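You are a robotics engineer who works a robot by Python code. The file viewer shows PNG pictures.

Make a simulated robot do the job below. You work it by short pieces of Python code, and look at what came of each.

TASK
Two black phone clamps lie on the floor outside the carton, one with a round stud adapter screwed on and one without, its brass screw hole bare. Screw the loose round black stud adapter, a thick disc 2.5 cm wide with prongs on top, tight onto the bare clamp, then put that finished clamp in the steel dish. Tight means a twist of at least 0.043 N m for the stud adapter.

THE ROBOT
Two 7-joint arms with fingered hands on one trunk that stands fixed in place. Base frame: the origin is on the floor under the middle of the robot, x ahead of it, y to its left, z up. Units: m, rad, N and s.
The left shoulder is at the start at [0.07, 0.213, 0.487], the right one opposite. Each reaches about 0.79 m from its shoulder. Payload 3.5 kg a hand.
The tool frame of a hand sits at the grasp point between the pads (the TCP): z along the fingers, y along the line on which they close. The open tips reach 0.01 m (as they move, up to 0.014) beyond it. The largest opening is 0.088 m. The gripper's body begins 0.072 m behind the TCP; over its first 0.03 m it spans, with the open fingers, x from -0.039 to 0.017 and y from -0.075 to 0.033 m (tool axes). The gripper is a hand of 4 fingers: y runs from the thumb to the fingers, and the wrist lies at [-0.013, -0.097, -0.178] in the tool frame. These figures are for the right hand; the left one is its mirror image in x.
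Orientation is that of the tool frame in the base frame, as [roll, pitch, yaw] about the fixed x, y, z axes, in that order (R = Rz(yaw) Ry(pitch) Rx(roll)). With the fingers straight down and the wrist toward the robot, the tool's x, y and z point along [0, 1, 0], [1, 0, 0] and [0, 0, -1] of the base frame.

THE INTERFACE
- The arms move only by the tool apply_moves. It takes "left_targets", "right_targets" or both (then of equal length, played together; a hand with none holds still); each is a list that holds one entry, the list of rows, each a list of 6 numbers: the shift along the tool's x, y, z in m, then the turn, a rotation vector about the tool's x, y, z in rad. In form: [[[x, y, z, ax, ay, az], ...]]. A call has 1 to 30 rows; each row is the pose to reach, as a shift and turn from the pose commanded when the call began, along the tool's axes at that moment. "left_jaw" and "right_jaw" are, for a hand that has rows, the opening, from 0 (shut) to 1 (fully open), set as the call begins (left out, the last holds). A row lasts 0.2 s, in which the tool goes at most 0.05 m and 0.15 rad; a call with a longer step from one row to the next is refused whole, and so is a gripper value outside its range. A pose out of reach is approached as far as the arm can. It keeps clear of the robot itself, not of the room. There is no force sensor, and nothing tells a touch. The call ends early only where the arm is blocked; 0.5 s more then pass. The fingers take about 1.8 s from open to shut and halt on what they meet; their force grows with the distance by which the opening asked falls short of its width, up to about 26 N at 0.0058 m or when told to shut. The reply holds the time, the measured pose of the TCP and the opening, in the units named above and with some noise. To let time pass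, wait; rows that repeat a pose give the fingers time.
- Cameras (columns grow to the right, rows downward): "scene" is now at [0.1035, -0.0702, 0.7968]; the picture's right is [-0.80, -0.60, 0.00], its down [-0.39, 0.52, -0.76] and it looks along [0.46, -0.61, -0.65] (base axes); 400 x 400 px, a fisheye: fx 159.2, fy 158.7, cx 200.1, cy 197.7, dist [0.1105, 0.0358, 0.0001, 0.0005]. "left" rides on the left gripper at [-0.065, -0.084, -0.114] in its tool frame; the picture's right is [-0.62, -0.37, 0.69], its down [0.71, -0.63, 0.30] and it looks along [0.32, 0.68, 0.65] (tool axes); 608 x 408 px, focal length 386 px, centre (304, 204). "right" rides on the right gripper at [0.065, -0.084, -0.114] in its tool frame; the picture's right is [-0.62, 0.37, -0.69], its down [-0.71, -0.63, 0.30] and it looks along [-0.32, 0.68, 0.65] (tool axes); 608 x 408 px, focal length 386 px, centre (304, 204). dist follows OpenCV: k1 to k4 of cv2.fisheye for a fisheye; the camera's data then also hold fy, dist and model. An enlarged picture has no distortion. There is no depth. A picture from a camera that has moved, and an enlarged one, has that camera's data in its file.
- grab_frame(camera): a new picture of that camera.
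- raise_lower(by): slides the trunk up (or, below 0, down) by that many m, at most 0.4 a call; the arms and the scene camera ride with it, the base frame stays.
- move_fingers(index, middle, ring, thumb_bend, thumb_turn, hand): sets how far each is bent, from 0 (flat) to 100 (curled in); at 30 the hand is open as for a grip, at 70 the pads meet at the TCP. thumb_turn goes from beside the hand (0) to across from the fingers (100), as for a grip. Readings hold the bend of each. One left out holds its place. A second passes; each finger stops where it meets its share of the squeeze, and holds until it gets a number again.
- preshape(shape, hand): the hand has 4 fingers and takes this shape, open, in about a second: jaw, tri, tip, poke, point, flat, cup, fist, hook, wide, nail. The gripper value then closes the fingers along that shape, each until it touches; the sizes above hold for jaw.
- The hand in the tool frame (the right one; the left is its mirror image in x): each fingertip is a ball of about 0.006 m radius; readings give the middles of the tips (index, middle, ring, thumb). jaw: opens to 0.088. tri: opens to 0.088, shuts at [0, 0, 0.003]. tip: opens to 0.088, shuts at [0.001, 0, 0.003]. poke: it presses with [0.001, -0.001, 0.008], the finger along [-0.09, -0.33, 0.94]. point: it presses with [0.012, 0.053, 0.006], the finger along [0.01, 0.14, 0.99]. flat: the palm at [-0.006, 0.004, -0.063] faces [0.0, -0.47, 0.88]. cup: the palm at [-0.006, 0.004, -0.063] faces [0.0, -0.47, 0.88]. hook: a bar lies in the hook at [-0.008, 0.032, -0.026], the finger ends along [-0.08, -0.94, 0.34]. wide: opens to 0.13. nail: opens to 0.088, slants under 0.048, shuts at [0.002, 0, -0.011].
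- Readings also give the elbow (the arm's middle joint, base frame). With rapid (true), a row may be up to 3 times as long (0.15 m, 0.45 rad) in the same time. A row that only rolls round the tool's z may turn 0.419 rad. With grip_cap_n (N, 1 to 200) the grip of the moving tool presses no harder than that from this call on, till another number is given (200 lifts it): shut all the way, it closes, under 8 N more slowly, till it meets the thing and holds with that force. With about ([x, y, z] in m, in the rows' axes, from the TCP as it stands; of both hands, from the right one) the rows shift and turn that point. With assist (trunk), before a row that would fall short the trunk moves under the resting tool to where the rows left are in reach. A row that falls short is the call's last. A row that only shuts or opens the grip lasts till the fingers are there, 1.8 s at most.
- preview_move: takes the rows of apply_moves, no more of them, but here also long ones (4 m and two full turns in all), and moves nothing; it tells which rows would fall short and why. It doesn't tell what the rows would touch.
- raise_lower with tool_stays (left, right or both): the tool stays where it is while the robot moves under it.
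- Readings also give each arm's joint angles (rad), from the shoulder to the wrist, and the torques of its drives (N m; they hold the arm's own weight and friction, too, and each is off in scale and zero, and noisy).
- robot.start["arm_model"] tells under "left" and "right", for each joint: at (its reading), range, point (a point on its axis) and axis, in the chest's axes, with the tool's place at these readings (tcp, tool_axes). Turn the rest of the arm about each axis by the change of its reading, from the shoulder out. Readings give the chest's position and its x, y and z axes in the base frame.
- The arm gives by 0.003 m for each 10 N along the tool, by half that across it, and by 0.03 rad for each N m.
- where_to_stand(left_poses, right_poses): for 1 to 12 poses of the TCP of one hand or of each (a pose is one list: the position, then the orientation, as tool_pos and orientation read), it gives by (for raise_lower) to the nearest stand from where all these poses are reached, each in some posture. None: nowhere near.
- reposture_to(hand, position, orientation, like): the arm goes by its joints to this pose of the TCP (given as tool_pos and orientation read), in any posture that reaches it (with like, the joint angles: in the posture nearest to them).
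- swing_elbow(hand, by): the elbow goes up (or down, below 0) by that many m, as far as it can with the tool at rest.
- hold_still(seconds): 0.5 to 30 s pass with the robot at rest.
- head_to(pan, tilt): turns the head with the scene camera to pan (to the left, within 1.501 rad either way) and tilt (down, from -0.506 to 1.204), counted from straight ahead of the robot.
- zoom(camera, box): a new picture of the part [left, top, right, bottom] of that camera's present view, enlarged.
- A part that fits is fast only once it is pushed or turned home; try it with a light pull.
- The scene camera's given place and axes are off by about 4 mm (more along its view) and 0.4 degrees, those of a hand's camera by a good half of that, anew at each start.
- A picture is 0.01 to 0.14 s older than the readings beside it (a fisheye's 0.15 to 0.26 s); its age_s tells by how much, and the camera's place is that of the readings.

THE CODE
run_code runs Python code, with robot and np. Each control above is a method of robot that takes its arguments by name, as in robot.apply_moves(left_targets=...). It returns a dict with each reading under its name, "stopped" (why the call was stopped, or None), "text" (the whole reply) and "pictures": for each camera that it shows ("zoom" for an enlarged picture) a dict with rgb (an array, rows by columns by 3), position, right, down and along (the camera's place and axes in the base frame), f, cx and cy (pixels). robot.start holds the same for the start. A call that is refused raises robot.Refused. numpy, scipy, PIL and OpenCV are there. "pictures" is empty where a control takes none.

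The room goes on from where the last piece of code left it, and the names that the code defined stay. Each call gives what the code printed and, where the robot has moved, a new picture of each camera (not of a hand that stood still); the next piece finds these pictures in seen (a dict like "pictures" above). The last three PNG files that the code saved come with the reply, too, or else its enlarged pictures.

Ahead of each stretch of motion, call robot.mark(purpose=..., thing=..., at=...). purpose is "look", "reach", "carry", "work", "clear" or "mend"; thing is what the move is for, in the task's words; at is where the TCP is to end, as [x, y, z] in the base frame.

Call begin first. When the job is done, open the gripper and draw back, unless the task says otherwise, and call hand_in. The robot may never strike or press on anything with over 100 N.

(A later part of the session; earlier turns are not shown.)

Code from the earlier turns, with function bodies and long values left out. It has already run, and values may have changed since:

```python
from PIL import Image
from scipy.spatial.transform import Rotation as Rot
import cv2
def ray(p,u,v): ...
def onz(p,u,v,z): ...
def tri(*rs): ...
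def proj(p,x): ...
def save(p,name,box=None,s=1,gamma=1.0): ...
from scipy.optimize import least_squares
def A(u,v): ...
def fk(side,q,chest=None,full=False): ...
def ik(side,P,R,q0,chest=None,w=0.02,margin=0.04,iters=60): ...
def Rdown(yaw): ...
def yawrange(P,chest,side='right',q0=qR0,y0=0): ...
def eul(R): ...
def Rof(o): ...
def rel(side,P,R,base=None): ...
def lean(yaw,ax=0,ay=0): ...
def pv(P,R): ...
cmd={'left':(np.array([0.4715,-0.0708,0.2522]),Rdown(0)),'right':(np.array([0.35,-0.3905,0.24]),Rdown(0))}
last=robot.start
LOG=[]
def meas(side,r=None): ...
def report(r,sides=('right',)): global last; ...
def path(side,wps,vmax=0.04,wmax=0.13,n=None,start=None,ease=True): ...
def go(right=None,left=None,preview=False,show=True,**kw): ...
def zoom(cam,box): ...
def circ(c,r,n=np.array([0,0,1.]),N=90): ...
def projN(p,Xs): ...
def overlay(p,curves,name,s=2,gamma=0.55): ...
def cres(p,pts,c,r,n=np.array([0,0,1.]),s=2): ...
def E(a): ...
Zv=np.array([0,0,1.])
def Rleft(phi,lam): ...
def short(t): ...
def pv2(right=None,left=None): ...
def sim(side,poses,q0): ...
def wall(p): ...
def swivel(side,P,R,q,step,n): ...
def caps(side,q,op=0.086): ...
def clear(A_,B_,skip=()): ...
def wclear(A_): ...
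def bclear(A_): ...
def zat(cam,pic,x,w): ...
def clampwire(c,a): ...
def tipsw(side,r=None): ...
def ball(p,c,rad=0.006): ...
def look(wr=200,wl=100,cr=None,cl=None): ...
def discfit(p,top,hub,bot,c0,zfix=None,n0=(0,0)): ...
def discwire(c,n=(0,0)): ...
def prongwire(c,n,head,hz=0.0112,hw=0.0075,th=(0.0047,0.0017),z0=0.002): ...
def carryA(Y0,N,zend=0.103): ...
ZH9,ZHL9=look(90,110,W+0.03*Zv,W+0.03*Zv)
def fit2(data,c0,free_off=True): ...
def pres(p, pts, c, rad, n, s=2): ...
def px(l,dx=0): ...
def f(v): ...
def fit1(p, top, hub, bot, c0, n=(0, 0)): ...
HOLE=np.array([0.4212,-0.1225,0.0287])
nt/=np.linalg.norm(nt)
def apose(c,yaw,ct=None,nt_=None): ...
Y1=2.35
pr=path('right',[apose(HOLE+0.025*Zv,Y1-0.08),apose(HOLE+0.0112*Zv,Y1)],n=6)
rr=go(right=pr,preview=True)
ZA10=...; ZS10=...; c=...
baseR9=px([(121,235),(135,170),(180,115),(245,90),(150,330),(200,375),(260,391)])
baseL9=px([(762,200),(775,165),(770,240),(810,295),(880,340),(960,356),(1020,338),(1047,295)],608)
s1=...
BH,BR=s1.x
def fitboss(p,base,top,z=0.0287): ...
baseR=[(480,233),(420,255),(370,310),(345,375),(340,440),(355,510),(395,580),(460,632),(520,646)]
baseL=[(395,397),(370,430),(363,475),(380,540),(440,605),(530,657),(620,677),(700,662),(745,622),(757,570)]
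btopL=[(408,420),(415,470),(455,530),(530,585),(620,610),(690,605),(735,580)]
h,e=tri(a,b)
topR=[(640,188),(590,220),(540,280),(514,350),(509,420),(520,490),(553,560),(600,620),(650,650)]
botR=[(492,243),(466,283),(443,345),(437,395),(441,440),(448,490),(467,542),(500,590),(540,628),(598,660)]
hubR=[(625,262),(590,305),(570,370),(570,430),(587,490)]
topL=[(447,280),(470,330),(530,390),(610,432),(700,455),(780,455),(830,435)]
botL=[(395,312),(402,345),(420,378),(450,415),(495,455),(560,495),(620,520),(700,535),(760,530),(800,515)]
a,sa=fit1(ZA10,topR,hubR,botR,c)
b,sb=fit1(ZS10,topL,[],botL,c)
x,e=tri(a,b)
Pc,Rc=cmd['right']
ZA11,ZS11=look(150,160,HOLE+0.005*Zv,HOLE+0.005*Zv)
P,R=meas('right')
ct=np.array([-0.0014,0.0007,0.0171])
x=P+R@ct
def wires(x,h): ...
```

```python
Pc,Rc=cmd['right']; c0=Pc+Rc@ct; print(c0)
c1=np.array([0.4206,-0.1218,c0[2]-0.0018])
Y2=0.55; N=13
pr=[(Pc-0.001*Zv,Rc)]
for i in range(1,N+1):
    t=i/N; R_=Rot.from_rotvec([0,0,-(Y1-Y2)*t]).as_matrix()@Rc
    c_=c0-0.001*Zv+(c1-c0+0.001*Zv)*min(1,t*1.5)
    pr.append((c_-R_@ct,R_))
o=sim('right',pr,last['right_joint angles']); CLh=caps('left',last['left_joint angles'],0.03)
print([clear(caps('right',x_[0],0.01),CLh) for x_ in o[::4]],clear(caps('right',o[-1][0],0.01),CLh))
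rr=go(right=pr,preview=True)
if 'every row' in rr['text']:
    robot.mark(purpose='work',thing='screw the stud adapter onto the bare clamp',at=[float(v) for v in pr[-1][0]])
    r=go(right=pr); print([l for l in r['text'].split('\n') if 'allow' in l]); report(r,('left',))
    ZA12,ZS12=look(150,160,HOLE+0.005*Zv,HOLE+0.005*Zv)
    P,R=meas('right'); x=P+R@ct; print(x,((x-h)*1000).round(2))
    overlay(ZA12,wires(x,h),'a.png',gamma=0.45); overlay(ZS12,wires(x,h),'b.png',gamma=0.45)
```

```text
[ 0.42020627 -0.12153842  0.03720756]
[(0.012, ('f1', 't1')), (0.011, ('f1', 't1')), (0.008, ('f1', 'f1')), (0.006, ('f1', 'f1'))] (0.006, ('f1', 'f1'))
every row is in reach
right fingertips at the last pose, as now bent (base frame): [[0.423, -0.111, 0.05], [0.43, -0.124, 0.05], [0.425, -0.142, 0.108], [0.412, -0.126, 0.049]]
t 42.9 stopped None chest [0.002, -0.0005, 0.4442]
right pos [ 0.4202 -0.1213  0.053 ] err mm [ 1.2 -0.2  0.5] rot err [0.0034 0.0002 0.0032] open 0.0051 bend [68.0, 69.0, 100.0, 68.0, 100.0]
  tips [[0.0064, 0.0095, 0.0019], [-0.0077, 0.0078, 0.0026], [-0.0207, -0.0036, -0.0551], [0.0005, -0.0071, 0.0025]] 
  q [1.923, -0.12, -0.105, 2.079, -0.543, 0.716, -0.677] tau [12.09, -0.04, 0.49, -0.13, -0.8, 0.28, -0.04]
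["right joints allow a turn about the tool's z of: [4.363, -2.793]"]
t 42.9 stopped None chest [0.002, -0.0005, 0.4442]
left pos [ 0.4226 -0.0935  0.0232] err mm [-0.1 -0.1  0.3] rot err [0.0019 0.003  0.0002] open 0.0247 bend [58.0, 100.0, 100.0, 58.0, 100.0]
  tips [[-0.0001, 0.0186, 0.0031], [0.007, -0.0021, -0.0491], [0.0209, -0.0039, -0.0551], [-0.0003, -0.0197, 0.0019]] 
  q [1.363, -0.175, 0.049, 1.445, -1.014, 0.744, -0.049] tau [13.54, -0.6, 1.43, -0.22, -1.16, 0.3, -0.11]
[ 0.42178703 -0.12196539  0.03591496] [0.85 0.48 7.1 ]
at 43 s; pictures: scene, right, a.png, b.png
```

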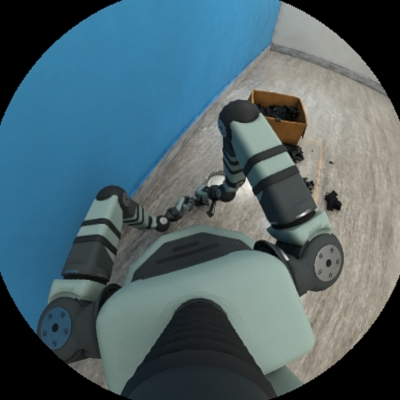

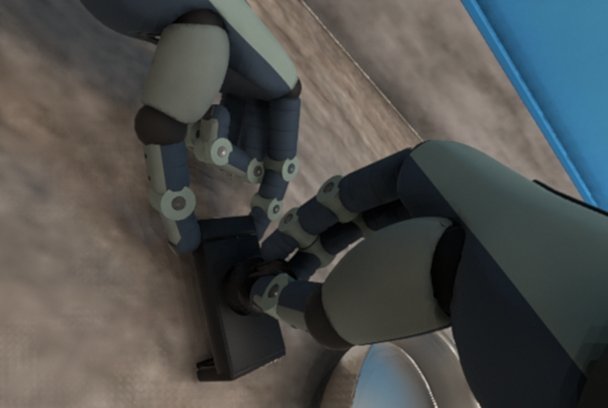

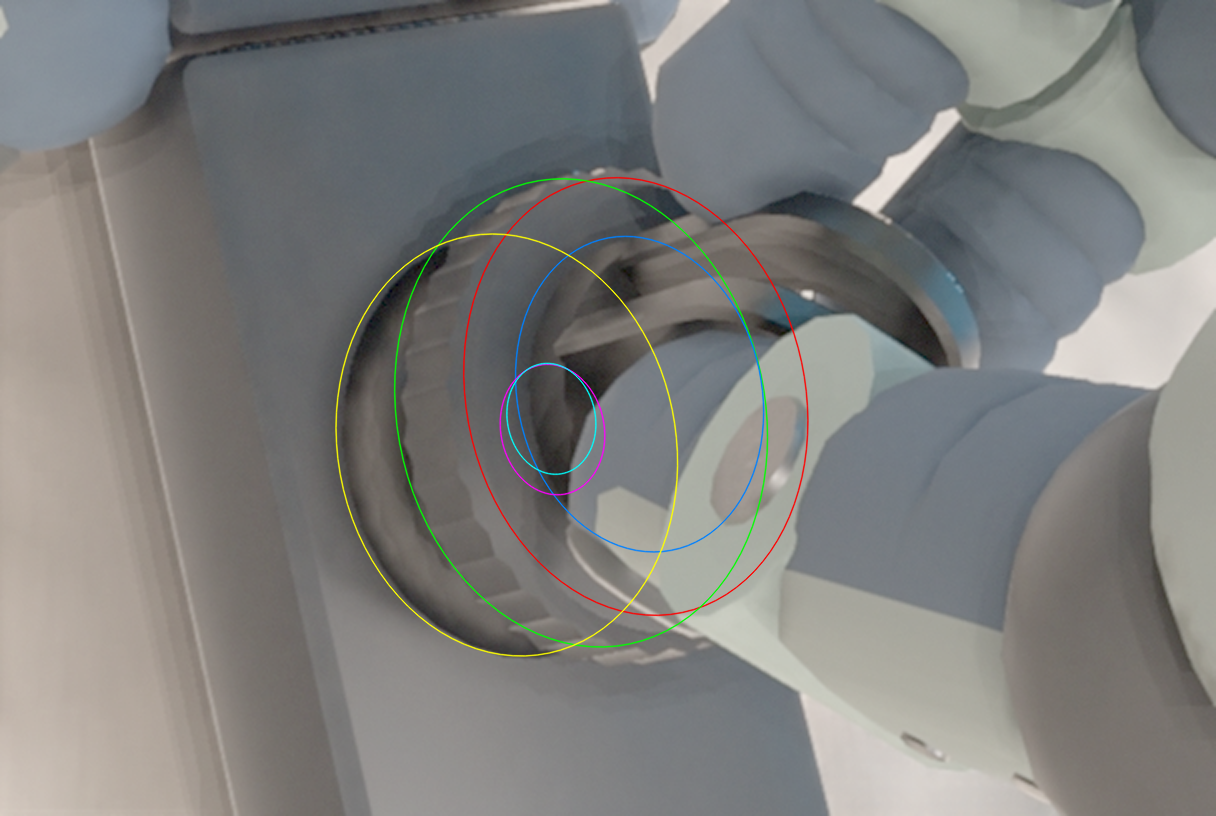

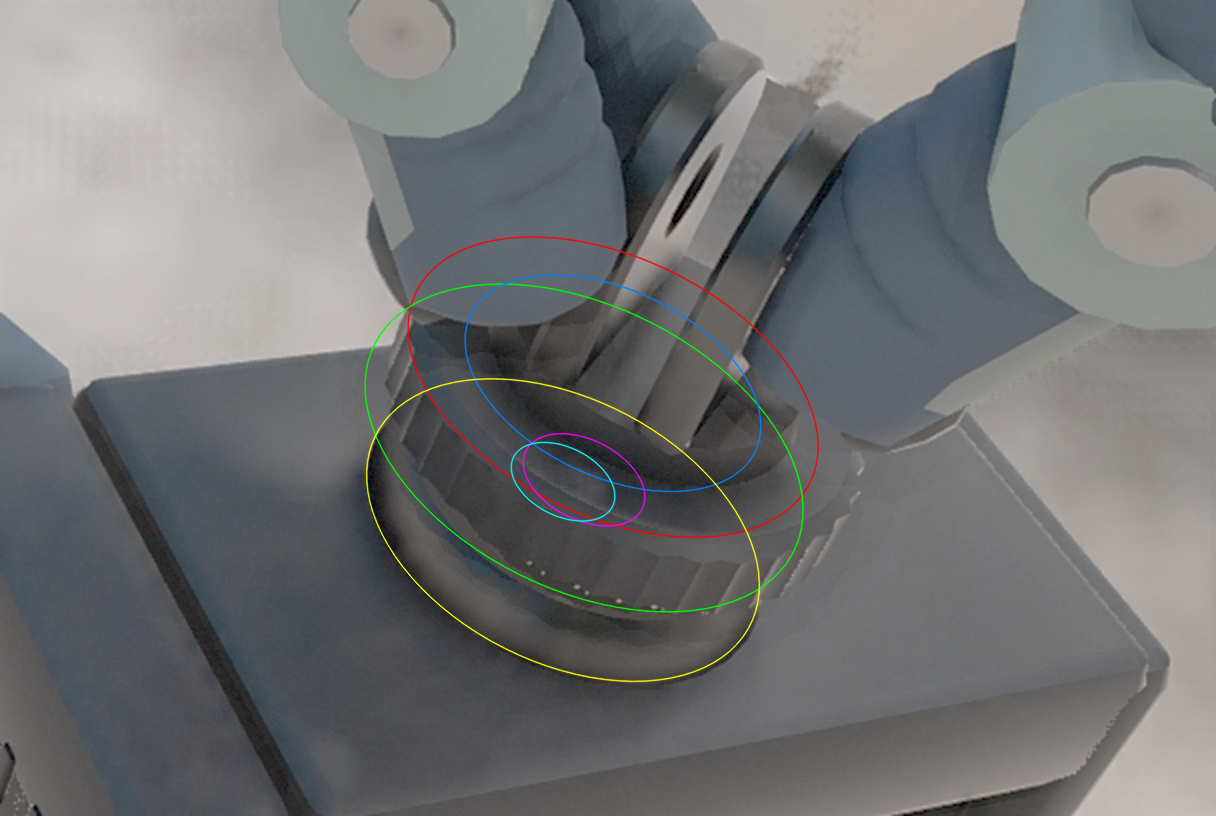

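```python
AX=np.array([0.4207,-0.1220,0.0]); cg=np.array([-0.0009,0.0003,0.0])
def gpose(yaw,z): R_=Rdown(yaw); return AX+z*Zv-R_@cg,R_
def roll_rows(y0,y1,n,z0,z1=None):
    z1=z0 if z1 is None else z1
    return [gpose(y0+(y1-y0)*i/n,z0+(z1-z0)*i/n) for i in range(1,n+1)]
def go_about(poses,**kw):
    # rows expressed for the point cg on the tool
    p0,R0_=cmd['right']; rows=[]
    for P_,R_ in poses:
        sh=R0_.T@((P_+R_@cg)-(p0+R0_@cg)); rv=Rot.from_matrix(R0_.T@R_).as_rotvec()
        sh[np.abs(sh)<1e-7]=0; rv[np.abs(rv)<1e-7]=0
        rows.append([float(v) for v in np.r_[sh,rv]])
    r=robot.apply_moves(right_targets=[rows],about=[float(v) for v in cg],**kw)
    cmd['right']=poses[-1]; report(r); return r
YH=0.55+np.pi/2; YL=0.55; zg=0.0510
poses=[cmd['right'],gpose(YL+0.1,zg)]+roll_rows(YL+0.1,YH,4,zg)
print(pv2(poses))
try:
    r=go_about(poses,right_jaw=0.30)
    ZA13,ZS13=look(150,160,HOLE+0.01*Zv,HOLE+0.005*Zv)
    x=h+0.0078*Zv
    overlay(ZA13,wires(x,h)[:4],'a.png',gamma=0.45); overlay(ZS13,wires(x,h)[:4],'b.png',gamma=0.45)
except robot.Refused as e: print('refused',e)
```

```text
every row is in reach
t 45.6 stopped None chest [0.0022, -0.0006, 0.4442]
right pos [ 0.4192 -0.1219  0.0516] err mm [-0.9  0.8  0.6] rot err [ 0.0008 -0.0042  0.0096] open 0.0268 bend [58.0, 58.0, 95.0, 58.0, 100.0]
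  tips [[0.0072, 0.0189, 0.0024], [-0.0063, 0.0195, 0.0031], [-0.0211, -0.0066, -0.0463], [-0.0014, -0.0211, 0.0029]] 
  q [1.74, -0.155, -0.382, 1.4, -1.108, -0.452, -1.635] tau [14.89, 0.22, -1.03, -2.52, -0.99, 0.03, -0.03]
at 46 s; pictures: scene, right, a.png, b.png
```

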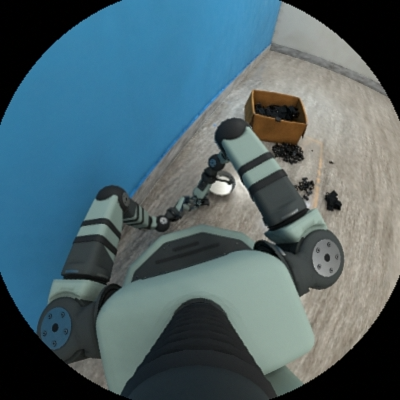

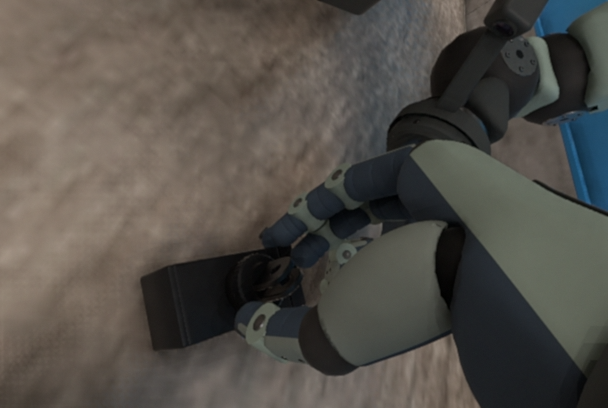

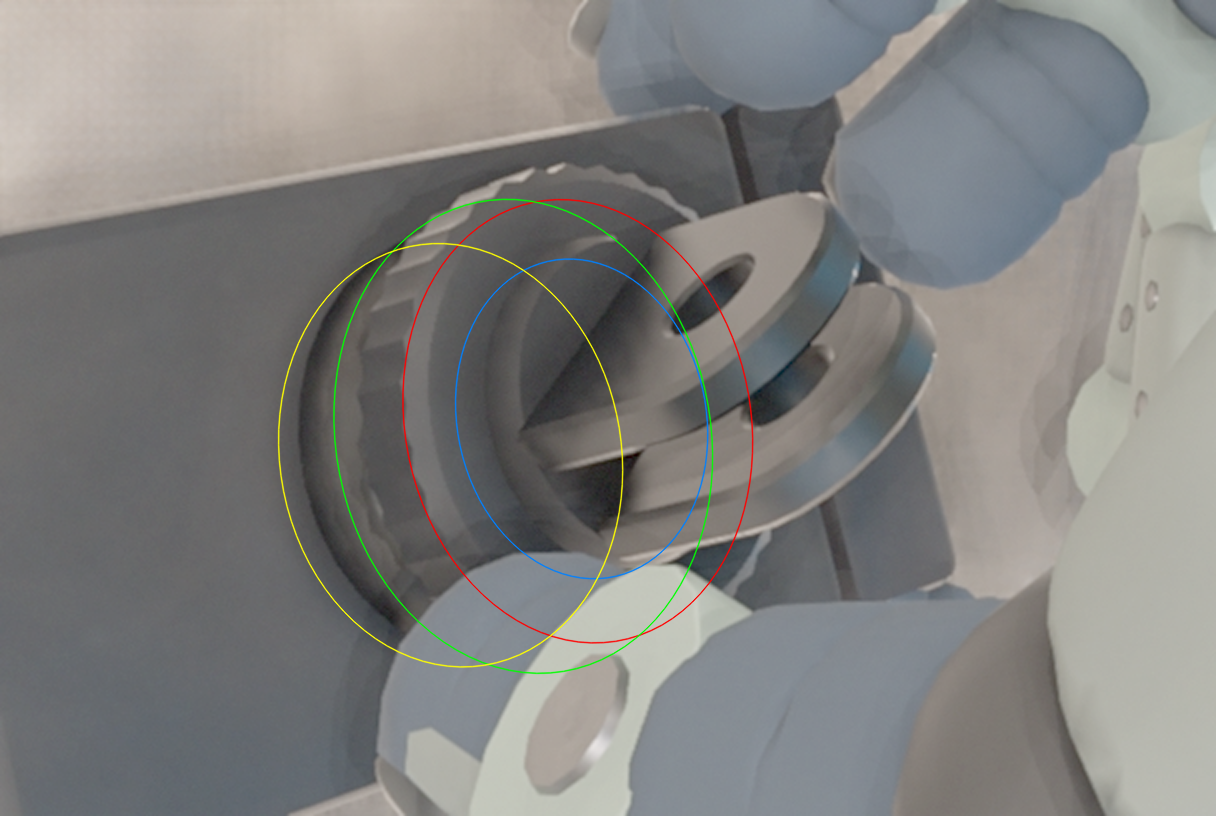

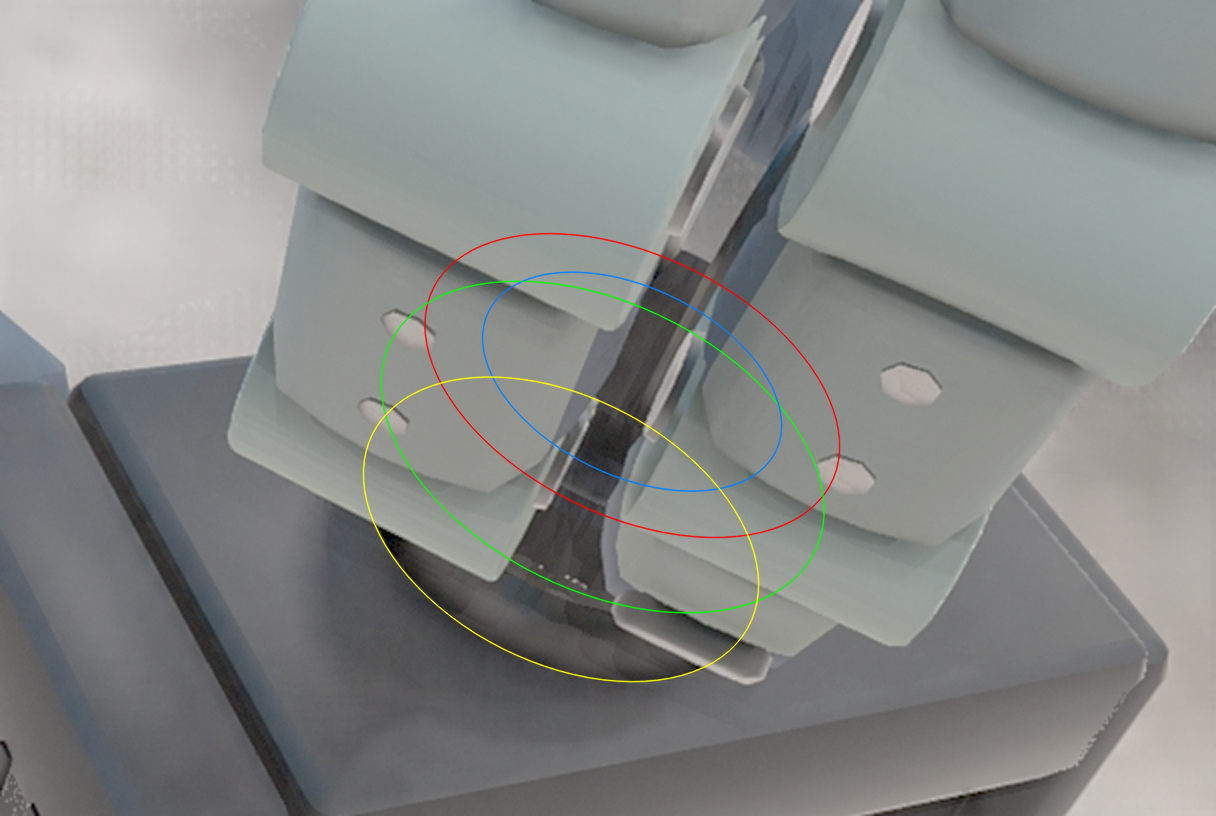

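```python
camT={'right':(np.array([0.0646,-0.0839,-0.1152]),np.array([[-0.6192,0.3688,-0.6932],[-0.7149,-0.6299,0.3036],[-0.3247,0.6835,0.6538]]).T)}
def toolfrom(p):
    Rc_=np.c_[p['right'],p['down'],p['along']]; R_=Rc_@np.linalg.inv(camT['right'][1]); return p['position']-R_@camT['right'][0],R_
for p_ in (ZA10,ZA11,ZA12,ZA13,seen['right']): print(toolfrom(p_)[0].round(4))
ZA13b,_=look(150,160,HOLE+0.01*Zv,HOLE+0.005*Zv); print(toolfrom(ZA13b)[0].round(4))
P,R=toolfrom(ZA13b); tr=[P+R@np.array(t) for t in last['right_fingertips']]
overlay(ZA13b,wires(x,h)[:4]+prongwire(x,(0,0),YL,hz=0.0116,th=(0.0042,))+[ball(ZA13b,tr[i]) for i in (0,1,3)],'a.png',gamma=0.45)
```

```text
[ 0.4211 -0.1241  0.0564]
[ 0.4194 -0.1241  0.0529]
[ 0.4201 -0.1213  0.0524]
[ 0.4195 -0.1227  0.0514]
[ 0.4195 -0.1227  0.0514]
[ 0.4195 -0.1227  0.0514]
at 46 s; pictures: a.png
```

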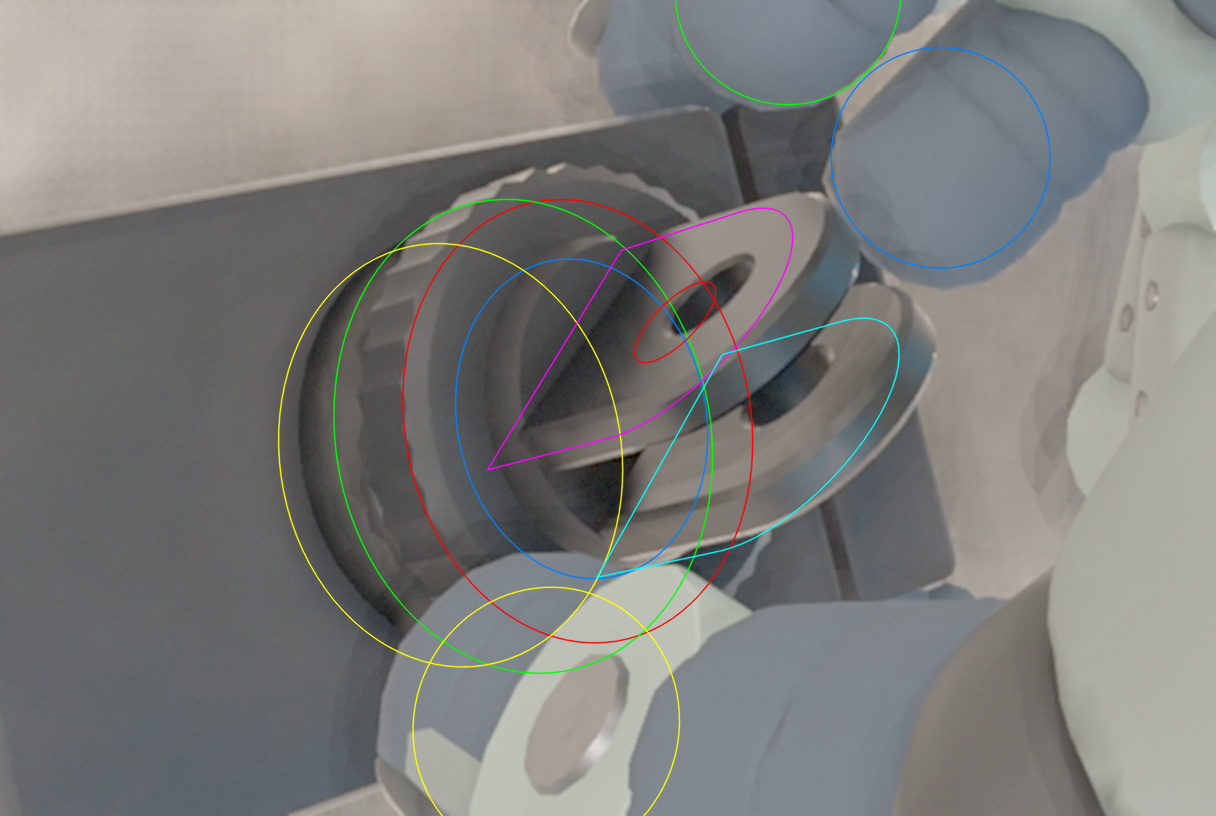

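```python
OFFT=np.array([-0.0006,0.0013,0.0])
Pc,Rc=cmd['right']; OFFH=Rc@OFFT
r=go(right=[(Pc+OFFH,Rc)]*4,right_jaw=0.0,grip_cap_n=5)
ZA14,ZS14=look(150,200,HOLE+0.01*Zv,HOLE+0.005*Zv)
overlay(ZA14,wires(x,h)[:4],'a.png',gamma=0.45); overlay(ZS14,wires(x,h)[:4],'b.png',gamma=0.45)
```

```text
t 46.8 stopped None chest [0.0022, -0.0005, 0.4442]
right pos [ 0.4192 -0.1206  0.0516] err mm [-0.7  0.7  0.6] rot err [-0.0014 -0.0008  0.0026] open 0.0105 bend [67.0, 65.0, 95.0, 62.0, 100.0]
  tips [[0.0075, 0.0074, 0.004], [-0.0068, 0.0095, 0.004], [-0.0211, -0.0066, -0.0463], [0.0007, -0.0162, 0.0026]] 
  q [1.742, -0.155, -0.379, 1.405, -1.105, -0.447, -1.632] tau [15.46, 0.22, -1.17, -2.38, -0.73, 0.13, -0.04]
at 47 s; pictures: scene, right, a.png, b.png
```

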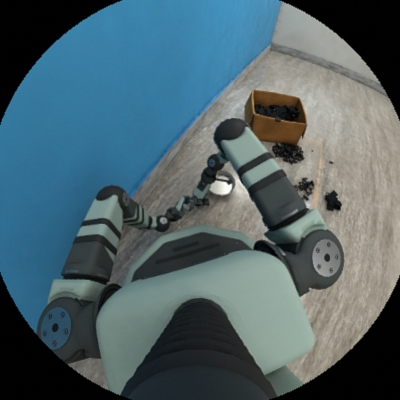

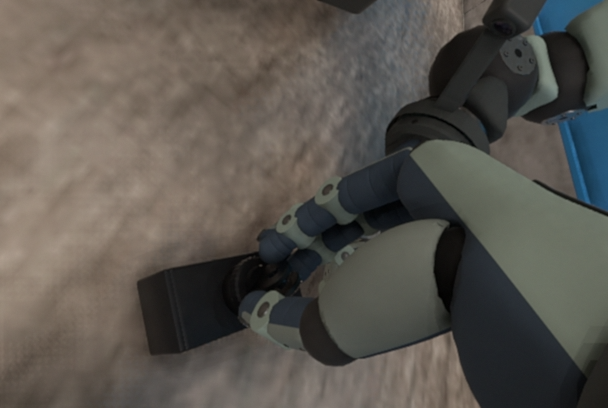

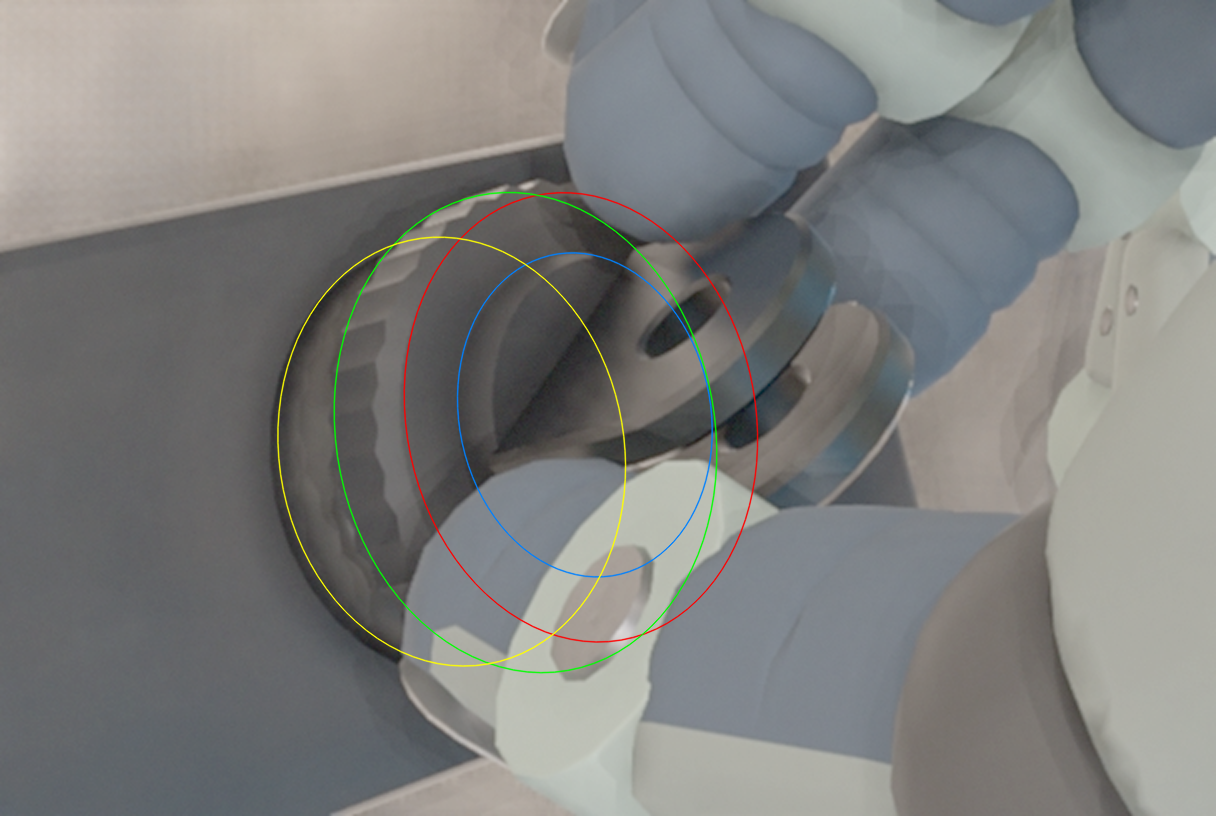

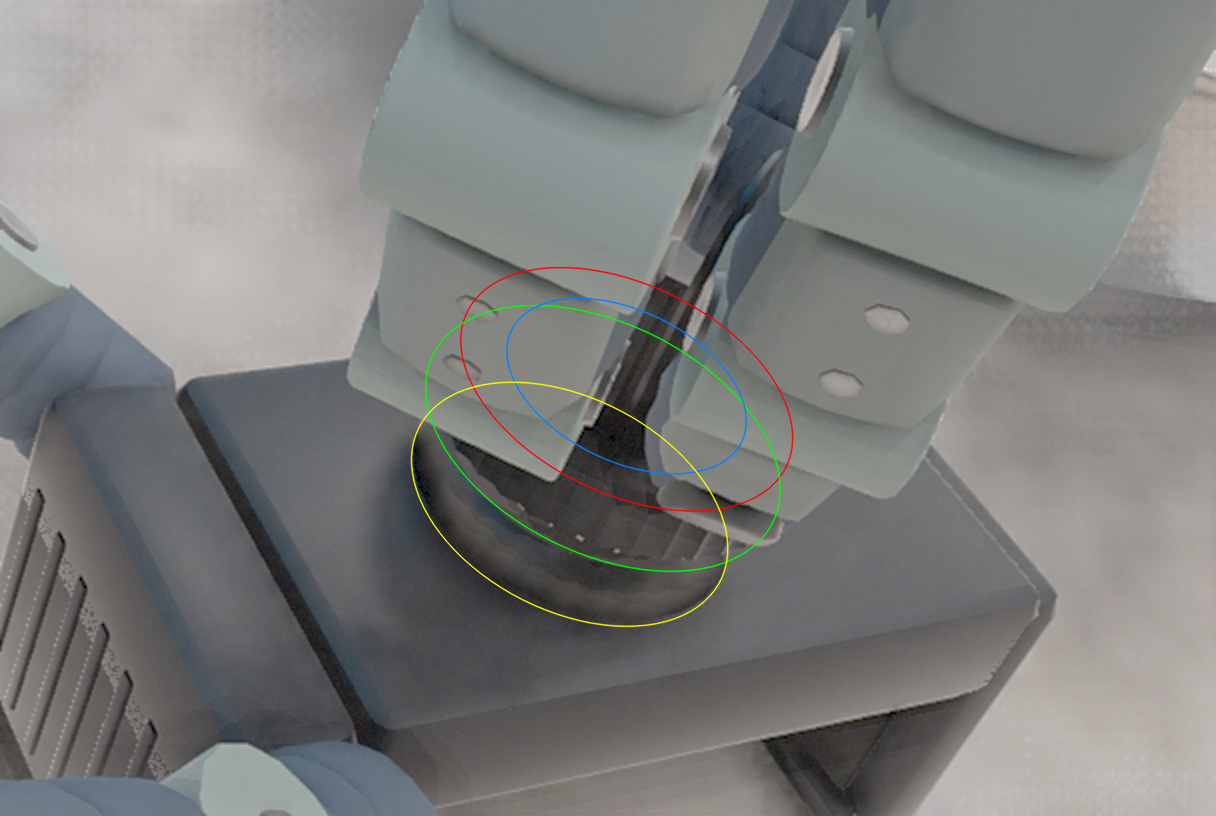

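```python
cg_save=cg.copy()
Pc,Rc=cmd['right']; cg=np.array([-0.0005,-0.0014,0.0]); cc=Pc+Rc@cg; print(cc)
poses=[]
for i in range(1,7):
    R_=Rdown(YH+(YL-YH)*i/6); poses.append((cc-R_@cg,R_))
r=go_about(poses); cg=cg_save
BOXL=[310,190,470,297]
def lookL(): return zoom('left',BOXL)
ZL=[lookL()]
ZA15=zat('right',robot.grab_frame(camera='right')['pictures']['right'],HOLE+0.01*Zv,150)
overlay(ZA15,wires(x,h)[:4],'a.png',gamma=0.45); overlay(ZL[-1],wires(x,h)[:4],'b.png',gamma=0.45)
```

```text
[ 0.42107958 -0.12223647  0.051     ]
t 48.6 stopped None chest [0.0019, 0.0005, 0.4408]
right pos [ 0.4215 -0.1213  0.0514] err mm [-0.5 -0.2  0.4] rot err [0.002  0.0005 0.0002] open 0.0084 bend [70.0, 67.0, 99.0, 64.0, 100.0]
  tips [[0.0077, 0.0071, 0.0036], [-0.007, 0.0103, 0.0031], [-0.0207, -0.005, -0.053], [0.0, -0.0137, 0.0029]] 
  q [1.934, -0.134, -0.103, 2.068, -0.513, 0.693, -0.634] tau [13.65, 0.69, -0.04, -1.35, -0.52, 0.71, -0.01]
at 49 s; pictures: scene, right, a.png, b.png
```

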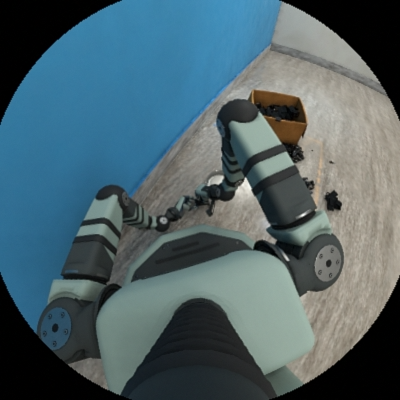

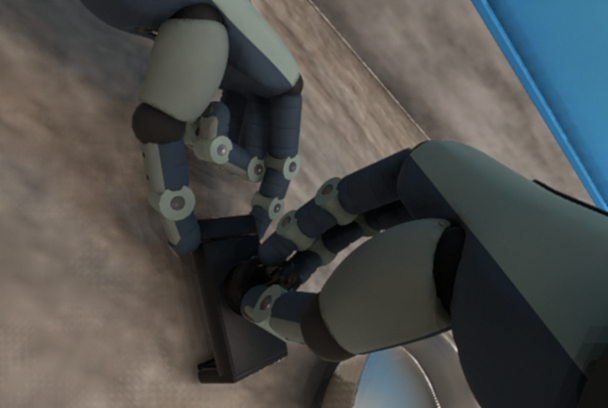

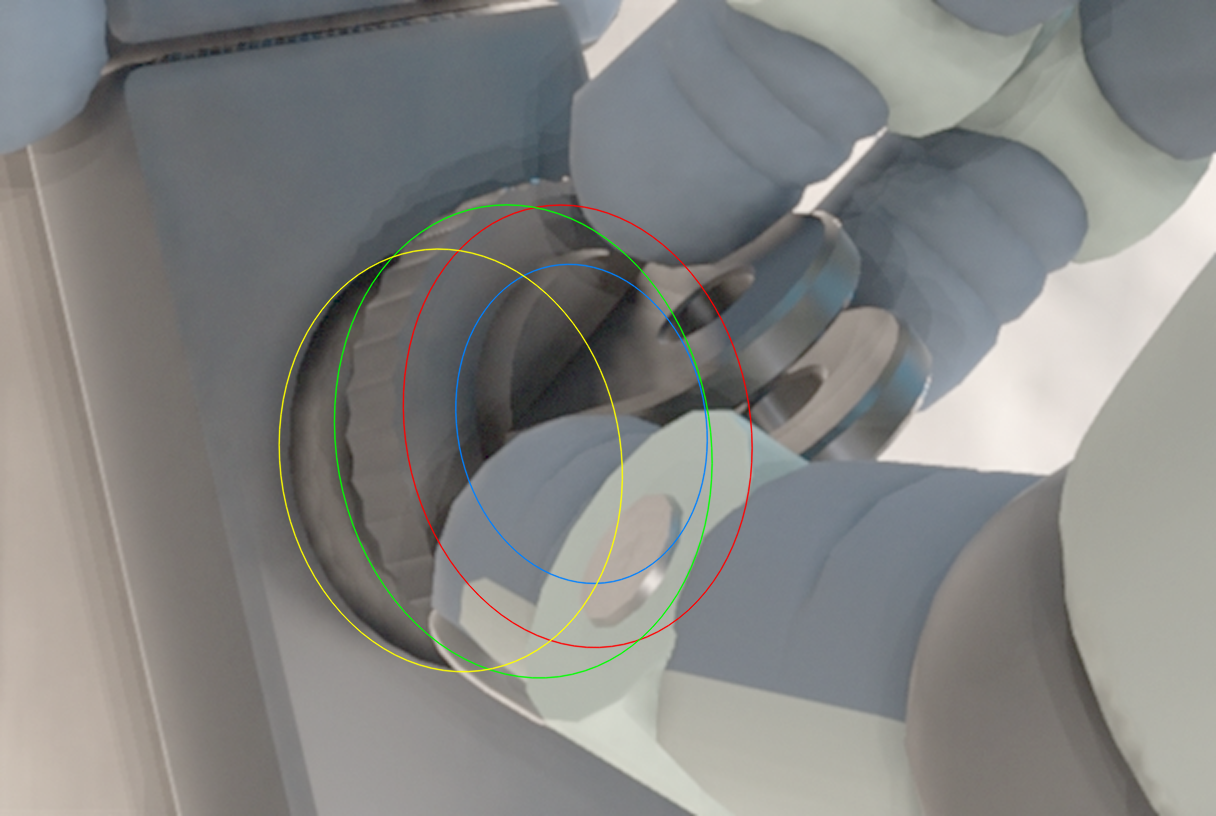

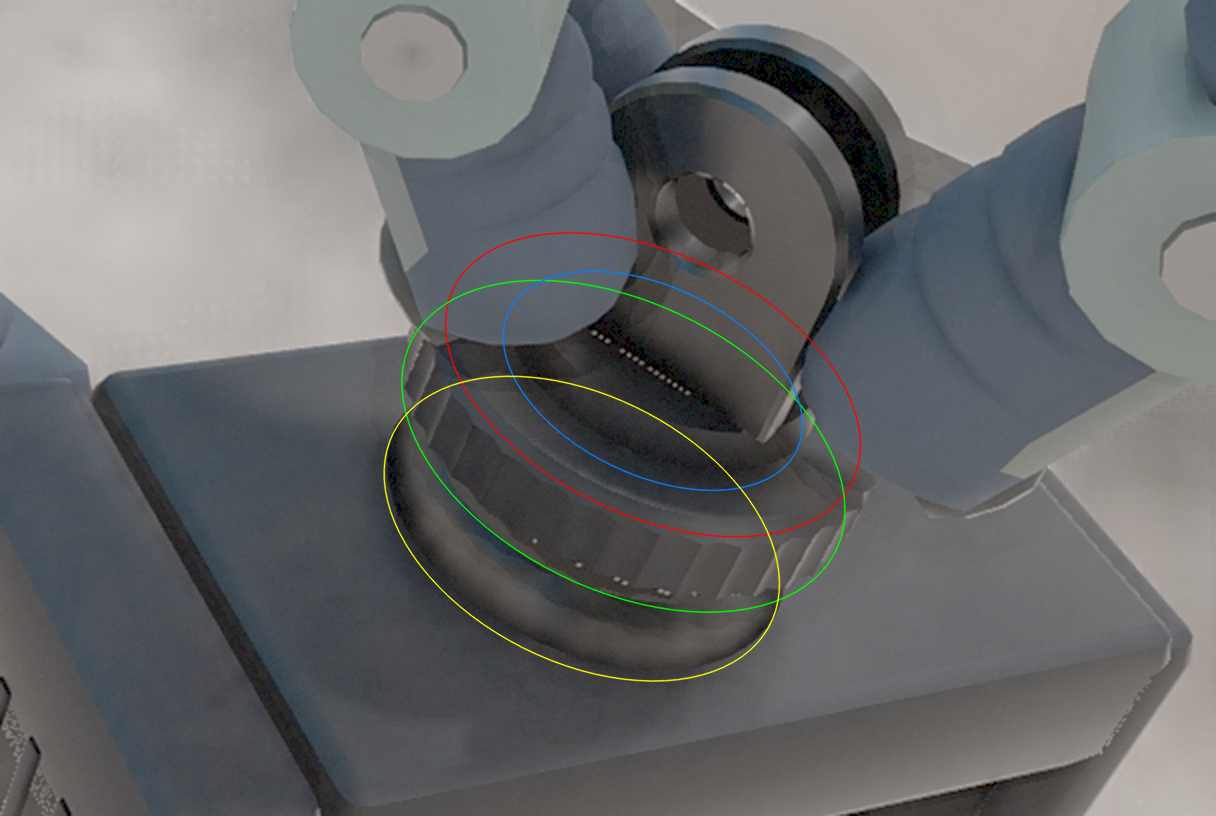

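```python
def rectify(p,c,half=0.02,N=600,ref=None):
    # view from the same camera centre, looking at c, with the world's vertical upright
    o=p['position']; a=np.array(c)-o; dist=np.linalg.norm(a); a/=dist
    rgt=np.cross(a,Zv); rgt/=np.linalg.norm(rgt); dn=np.cross(a,rgt)
    u=np.linspace(-half,half,N); U,V=np.meshgrid(u,u)
    Xs=np.array(c)+U[...,None]*rgt+V[...,None]*dn
    uv=projN(p,Xs.reshape(-1,3)).reshape(N,N,2).astype(np.float32)-0.5
    im=cv2.remap(p['rgb'],uv[...,0],uv[...,1],cv2.INTER_CUBIC)
    return {'rgb':im,'position':o,'right':rgt,'down':dn,'along':a,'f':dist*(N-1)/(2*half),'cx':(N-1)/2,'cy':(N-1)/2}
def enh(a,hi=70): 
    g=a.astype(float).mean(-1); return (255*np.clip(g/hi,0,1)**0.6).astype(np.uint8)
def strip(pics,name,c=None,half=0.016,N=600):
    c=h+0.003*Zv if c is None else c; out=[]
    for p_ in pics:
        q_=rectify(p_,c,half,N); g=cv2.cvtColor(enh(q_['rgb']),cv2.COLOR_GRAY2RGB)
        for y in range(0,N,50): cv2.line(g,(0,y),(8,y),(255,0,0),1); cv2.putText(g,str(y),(10,y+4),0,0.35,(255,0,0),1)
        out.append(g)
    while len(out)%2: out.append(np.zeros_like(out[0]))
    Image.fromarray(np.vstack([np.hstack(out[i:i+2]) for i in range(0,len(out),2)])).save(name)
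strip([ZS10,ZS11,ZS12,ZL[0]],'a.png')
```

```text
at 49 s; pictures: a.png
```

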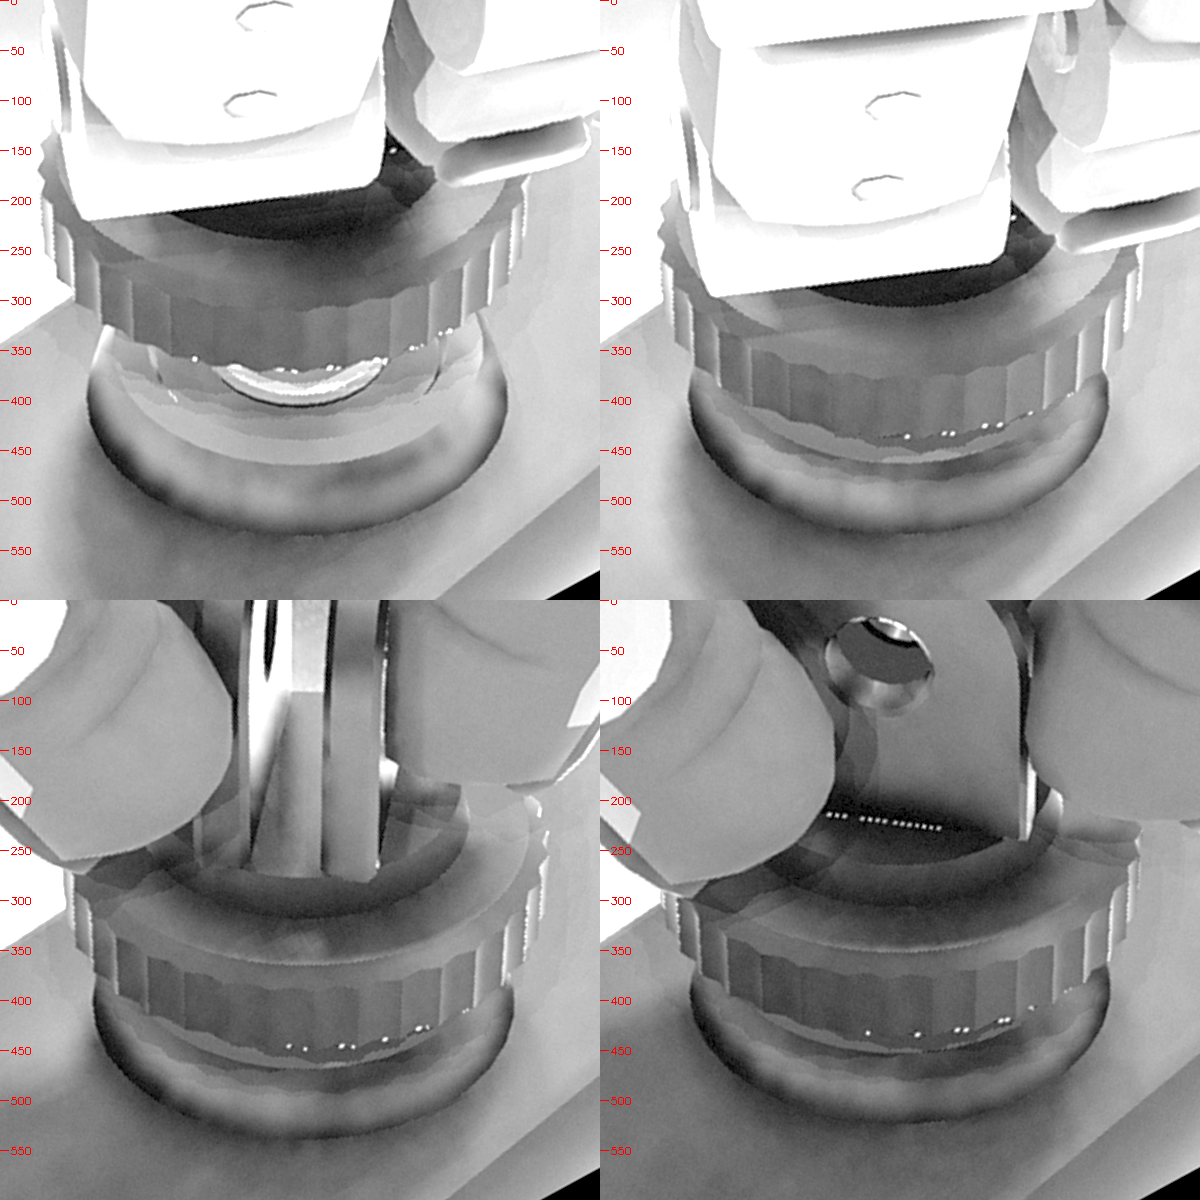

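```python
AX=np.array([0.4208,-0.1221,0.0]); cg=np.array([-0.0007,-0.0002,0.0])
def brief(r):
    p,R=meas('right',r); pc,Rc=cmd['right']
    print('  t',r['clock'],r['stopped'],'err',((p-pc)*1000).round(1),'yawerr',Rot.from_matrix(R@Rc.T).as_rotvec()[2].round(4),'open',r['right_opening'],'tips',[r['right_fingertips'][i][:2] for i in (0,1,3)],'tau7',r['right_joint torques'][6],'chest',r['chest position'][2],'Lopen',r['left_opening'])
def go_about(poses,**kw):
    global last
    p0,R0_=cmd['right']; rows=[]
    for P_,R_ in poses:
        sh=R0_.T@((P_+R_@cg)-(p0+R0_@cg)); rv=Rot.from_matrix(R0_.T@R_).as_rotvec()
        sh[np.abs(sh)<1e-7]=0; rv[np.abs(rv)<1e-7]=0
        rows.append([float(v) for v in np.r_[sh,rv]])
    r=robot.apply_moves(right_targets=[rows],about=[float(v) for v in cg],**kw)
    cmd['right']=poses[-1]; last=r; LOG.append(r); brief(r); return r
def rewind(y1,z,y0=None):
    y0=YL if y0 is None else y0
    poses=[cmd['right'],gpose(y0+0.12,z)]+roll_rows(y0+0.12,y1,int(np.ceil((y1-y0-0.12)/0.38)),z)
    return go_about(poses,right_jaw=0.29)
def stroke(y0,y1,z,cap=8,step=0.29):
    poses=[cmd['right'],gpose(y0-0.03,z)]+roll_rows(y0-0.03,y1,int(np.ceil((y0-0.03-y1)/step)),z)
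    return go_about(poses,right_jaw=0.0,grip_cap_n=cap)
ZR=[]; nst=2
for k in range(2):
    zg-=0.00032; nst+=1; print('stroke',nst,round(zg,4))
    r=rewind(YH,zg)
    if r['stopped']: break
    r=stroke(YH,YL,zg)
    ZL.append(lookL())
    if r['stopped']: break
strip([ZS12]+ZL[-3:],'a.png')
```

```text
stroke 3 0.0507
  t 51.3 None err [-0.1 -0.7 -0.9] yawerr 0.0046 open 0.0275 tips [[0.0077, 0.0188], [-0.0072, 0.0188], [0.0003, -0.0187]] tau7 0.03 chest 0.4408 Lopen 0.0247
  t 54.4 None err [-0.1 -0.   0.6] yawerr 0.0022 open 0.006 tips [[0.0066, 0.0073], [-0.0073, 0.0087], [0.0003, -0.0089]] tau7 0.01 chest 0.4419 Lopen 0.0247
stroke 4 0.0504
  t 57.0 None err [-0.8 -1.   0.3] yawerr 0.0066 open 0.0257 tips [[0.0087, 0.0195], [-0.0081, 0.019], [0.0005, -0.0186]] tau7 0.04 chest 0.4419 Lopen 0.0246
  t 59.7 None err [-0.9 -0.4  0.4] yawerr -0.0018 open 0.0081 tips [[0.0069, 0.0061], [-0.0076, 0.011], [0.0006, -0.0118]] tau7 -0.02 chest 0.4419 Lopen 0.0246
at 60 s; pictures: scene, a.png
```

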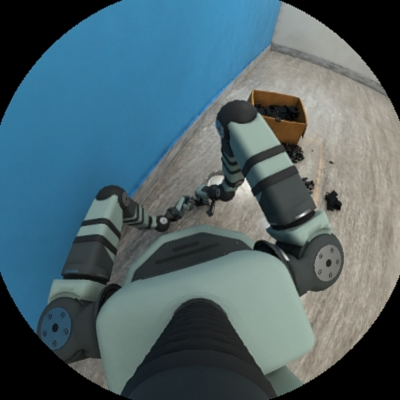

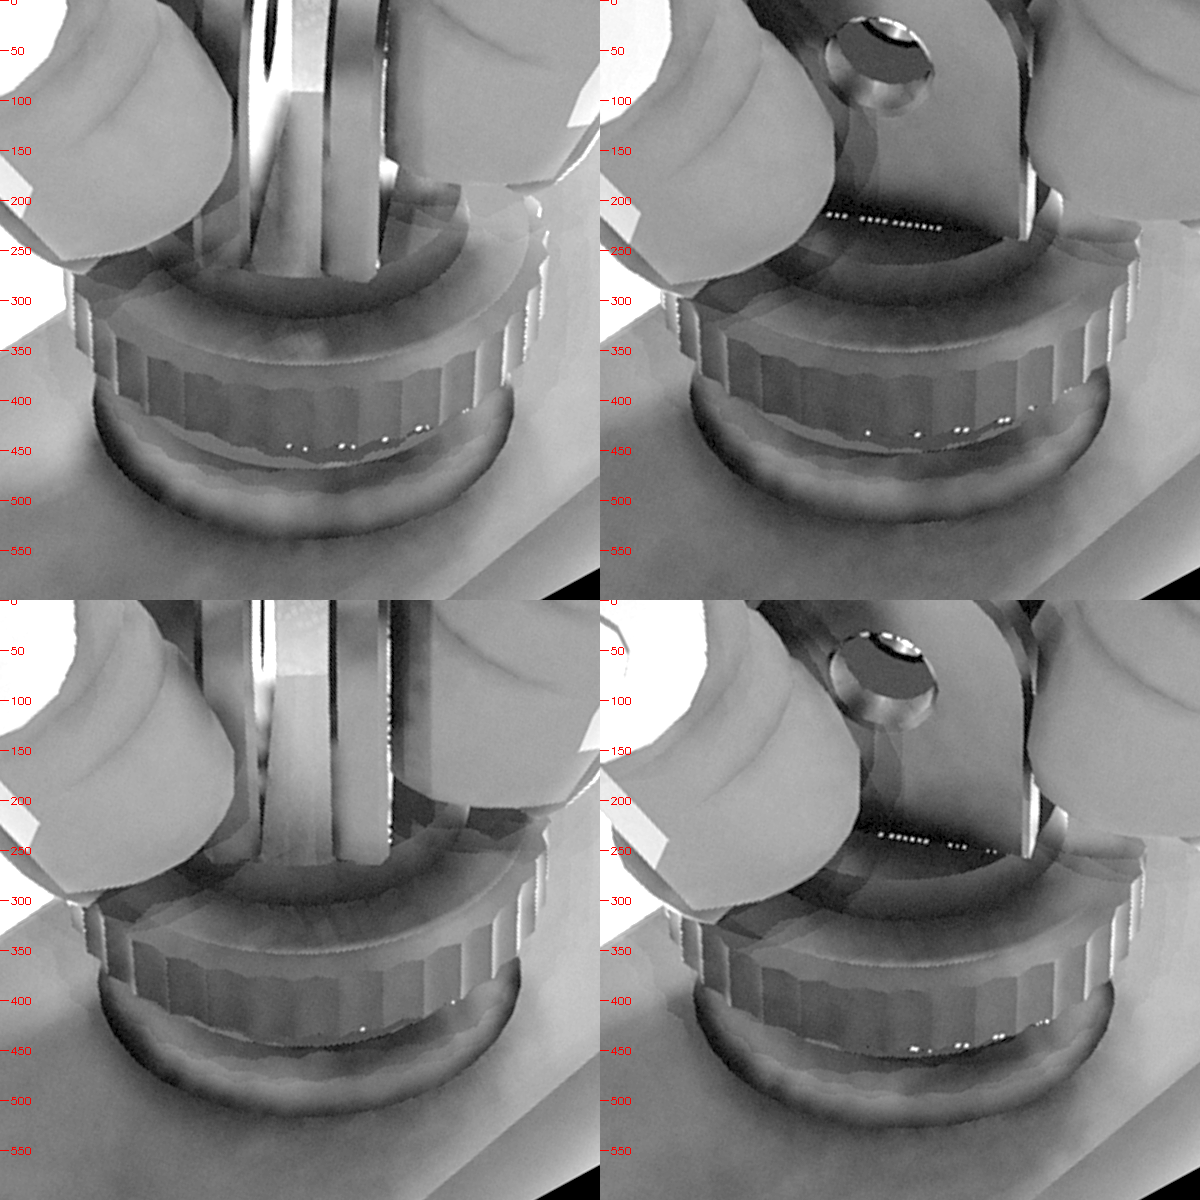

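```python
def cycles(n):
    global zg,nst
    for k in range(n):
        zg-=0.00032; nst+=1; print('stroke',nst,round(zg,4))
        r=rewind(YH,zg)
        if r['stopped']: break
        r=stroke(YH,YL,zg)
        ZL.append(lookL())
        lim=0.0078 if nst%2 else 0.0105
        if r['stopped'] or r['right_opening']>lim: print('CHECK'); break
cycles(4)
strip(ZL[-4:],'a.png')
```

```text
stroke 5 0.05
  t 62.4 None err [-0.4 -0.7  1. ] yawerr 0.0026 open 0.0254 tips [[0.0077, 0.019], [-0.0078, 0.0195], [0.0001, -0.0188]] tau7 0.04 chest 0.442 Lopen 0.0246
  t 65.7 None err [-0.7 -1.1  1.1] yawerr 0.0012 open 0.0046 tips [[0.0072, 0.0105], [-0.0067, 0.0082], [0.0002, -0.0084]] tau7 -0.04 chest 0.4419 Lopen 0.0246
stroke 6 0.0497
  t 68.3 None err [-0.6 -1.2  1.1] yawerr 0.0016 open 0.0248 tips [[0.0062, 0.0199], [-0.0069, 0.0196], [0.0003, -0.0189]] tau7 0.03 chest 0.442 Lopen 0.0246
  t 70.8 None err [-0.1 -1.4 -0.3] yawerr -0.0018 open 0.007 tips [[0.0066, 0.0088], [-0.0075, 0.0113], [0.0008, -0.0108]] tau7 0.03 chest 0.4458 Lopen 0.0247
stroke 7 0.0494
  t 73.5 None err [-1.  -0.6 -0.1] yawerr 0.0066 open 0.0246 tips [[0.0069, 0.0184], [-0.0073, 0.0183], [-0.0005, -0.0195]] tau7 0.05 chest 0.4458 Lopen 0.0247
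  t 76.6 None err [-0.2  0.3  0.1] yawerr 0.0042 open 0.0037 tips [[0.0077, 0.0075], [-0.0076, 0.008], [-0.0014, -0.0113]] tau7 -0.1 chest 0.4417 Lopen 0.0247
stroke 8 0.0491
  t 79.4 None err [-0.9 -1.5 -0.4] yawerr 0.0026 open 0.0258 tips [[0.0064, 0.0192], [-0.0072, 0.0195], [0.0003, -0.0206]] tau7 -0.01 chest 0.4417 Lopen 0.0247
  t 82.1 None err [ 0.7 -3.   2.7] yawerr -0.0068 open 0.0067 tips [[0.0068, 0.0116], [-0.008, 0.0026], [-0.0012, -0.01]] tau7 0.15 chest 0.4429 Lopen 0.0264
at 82 s; pictures: scene, a.png
```

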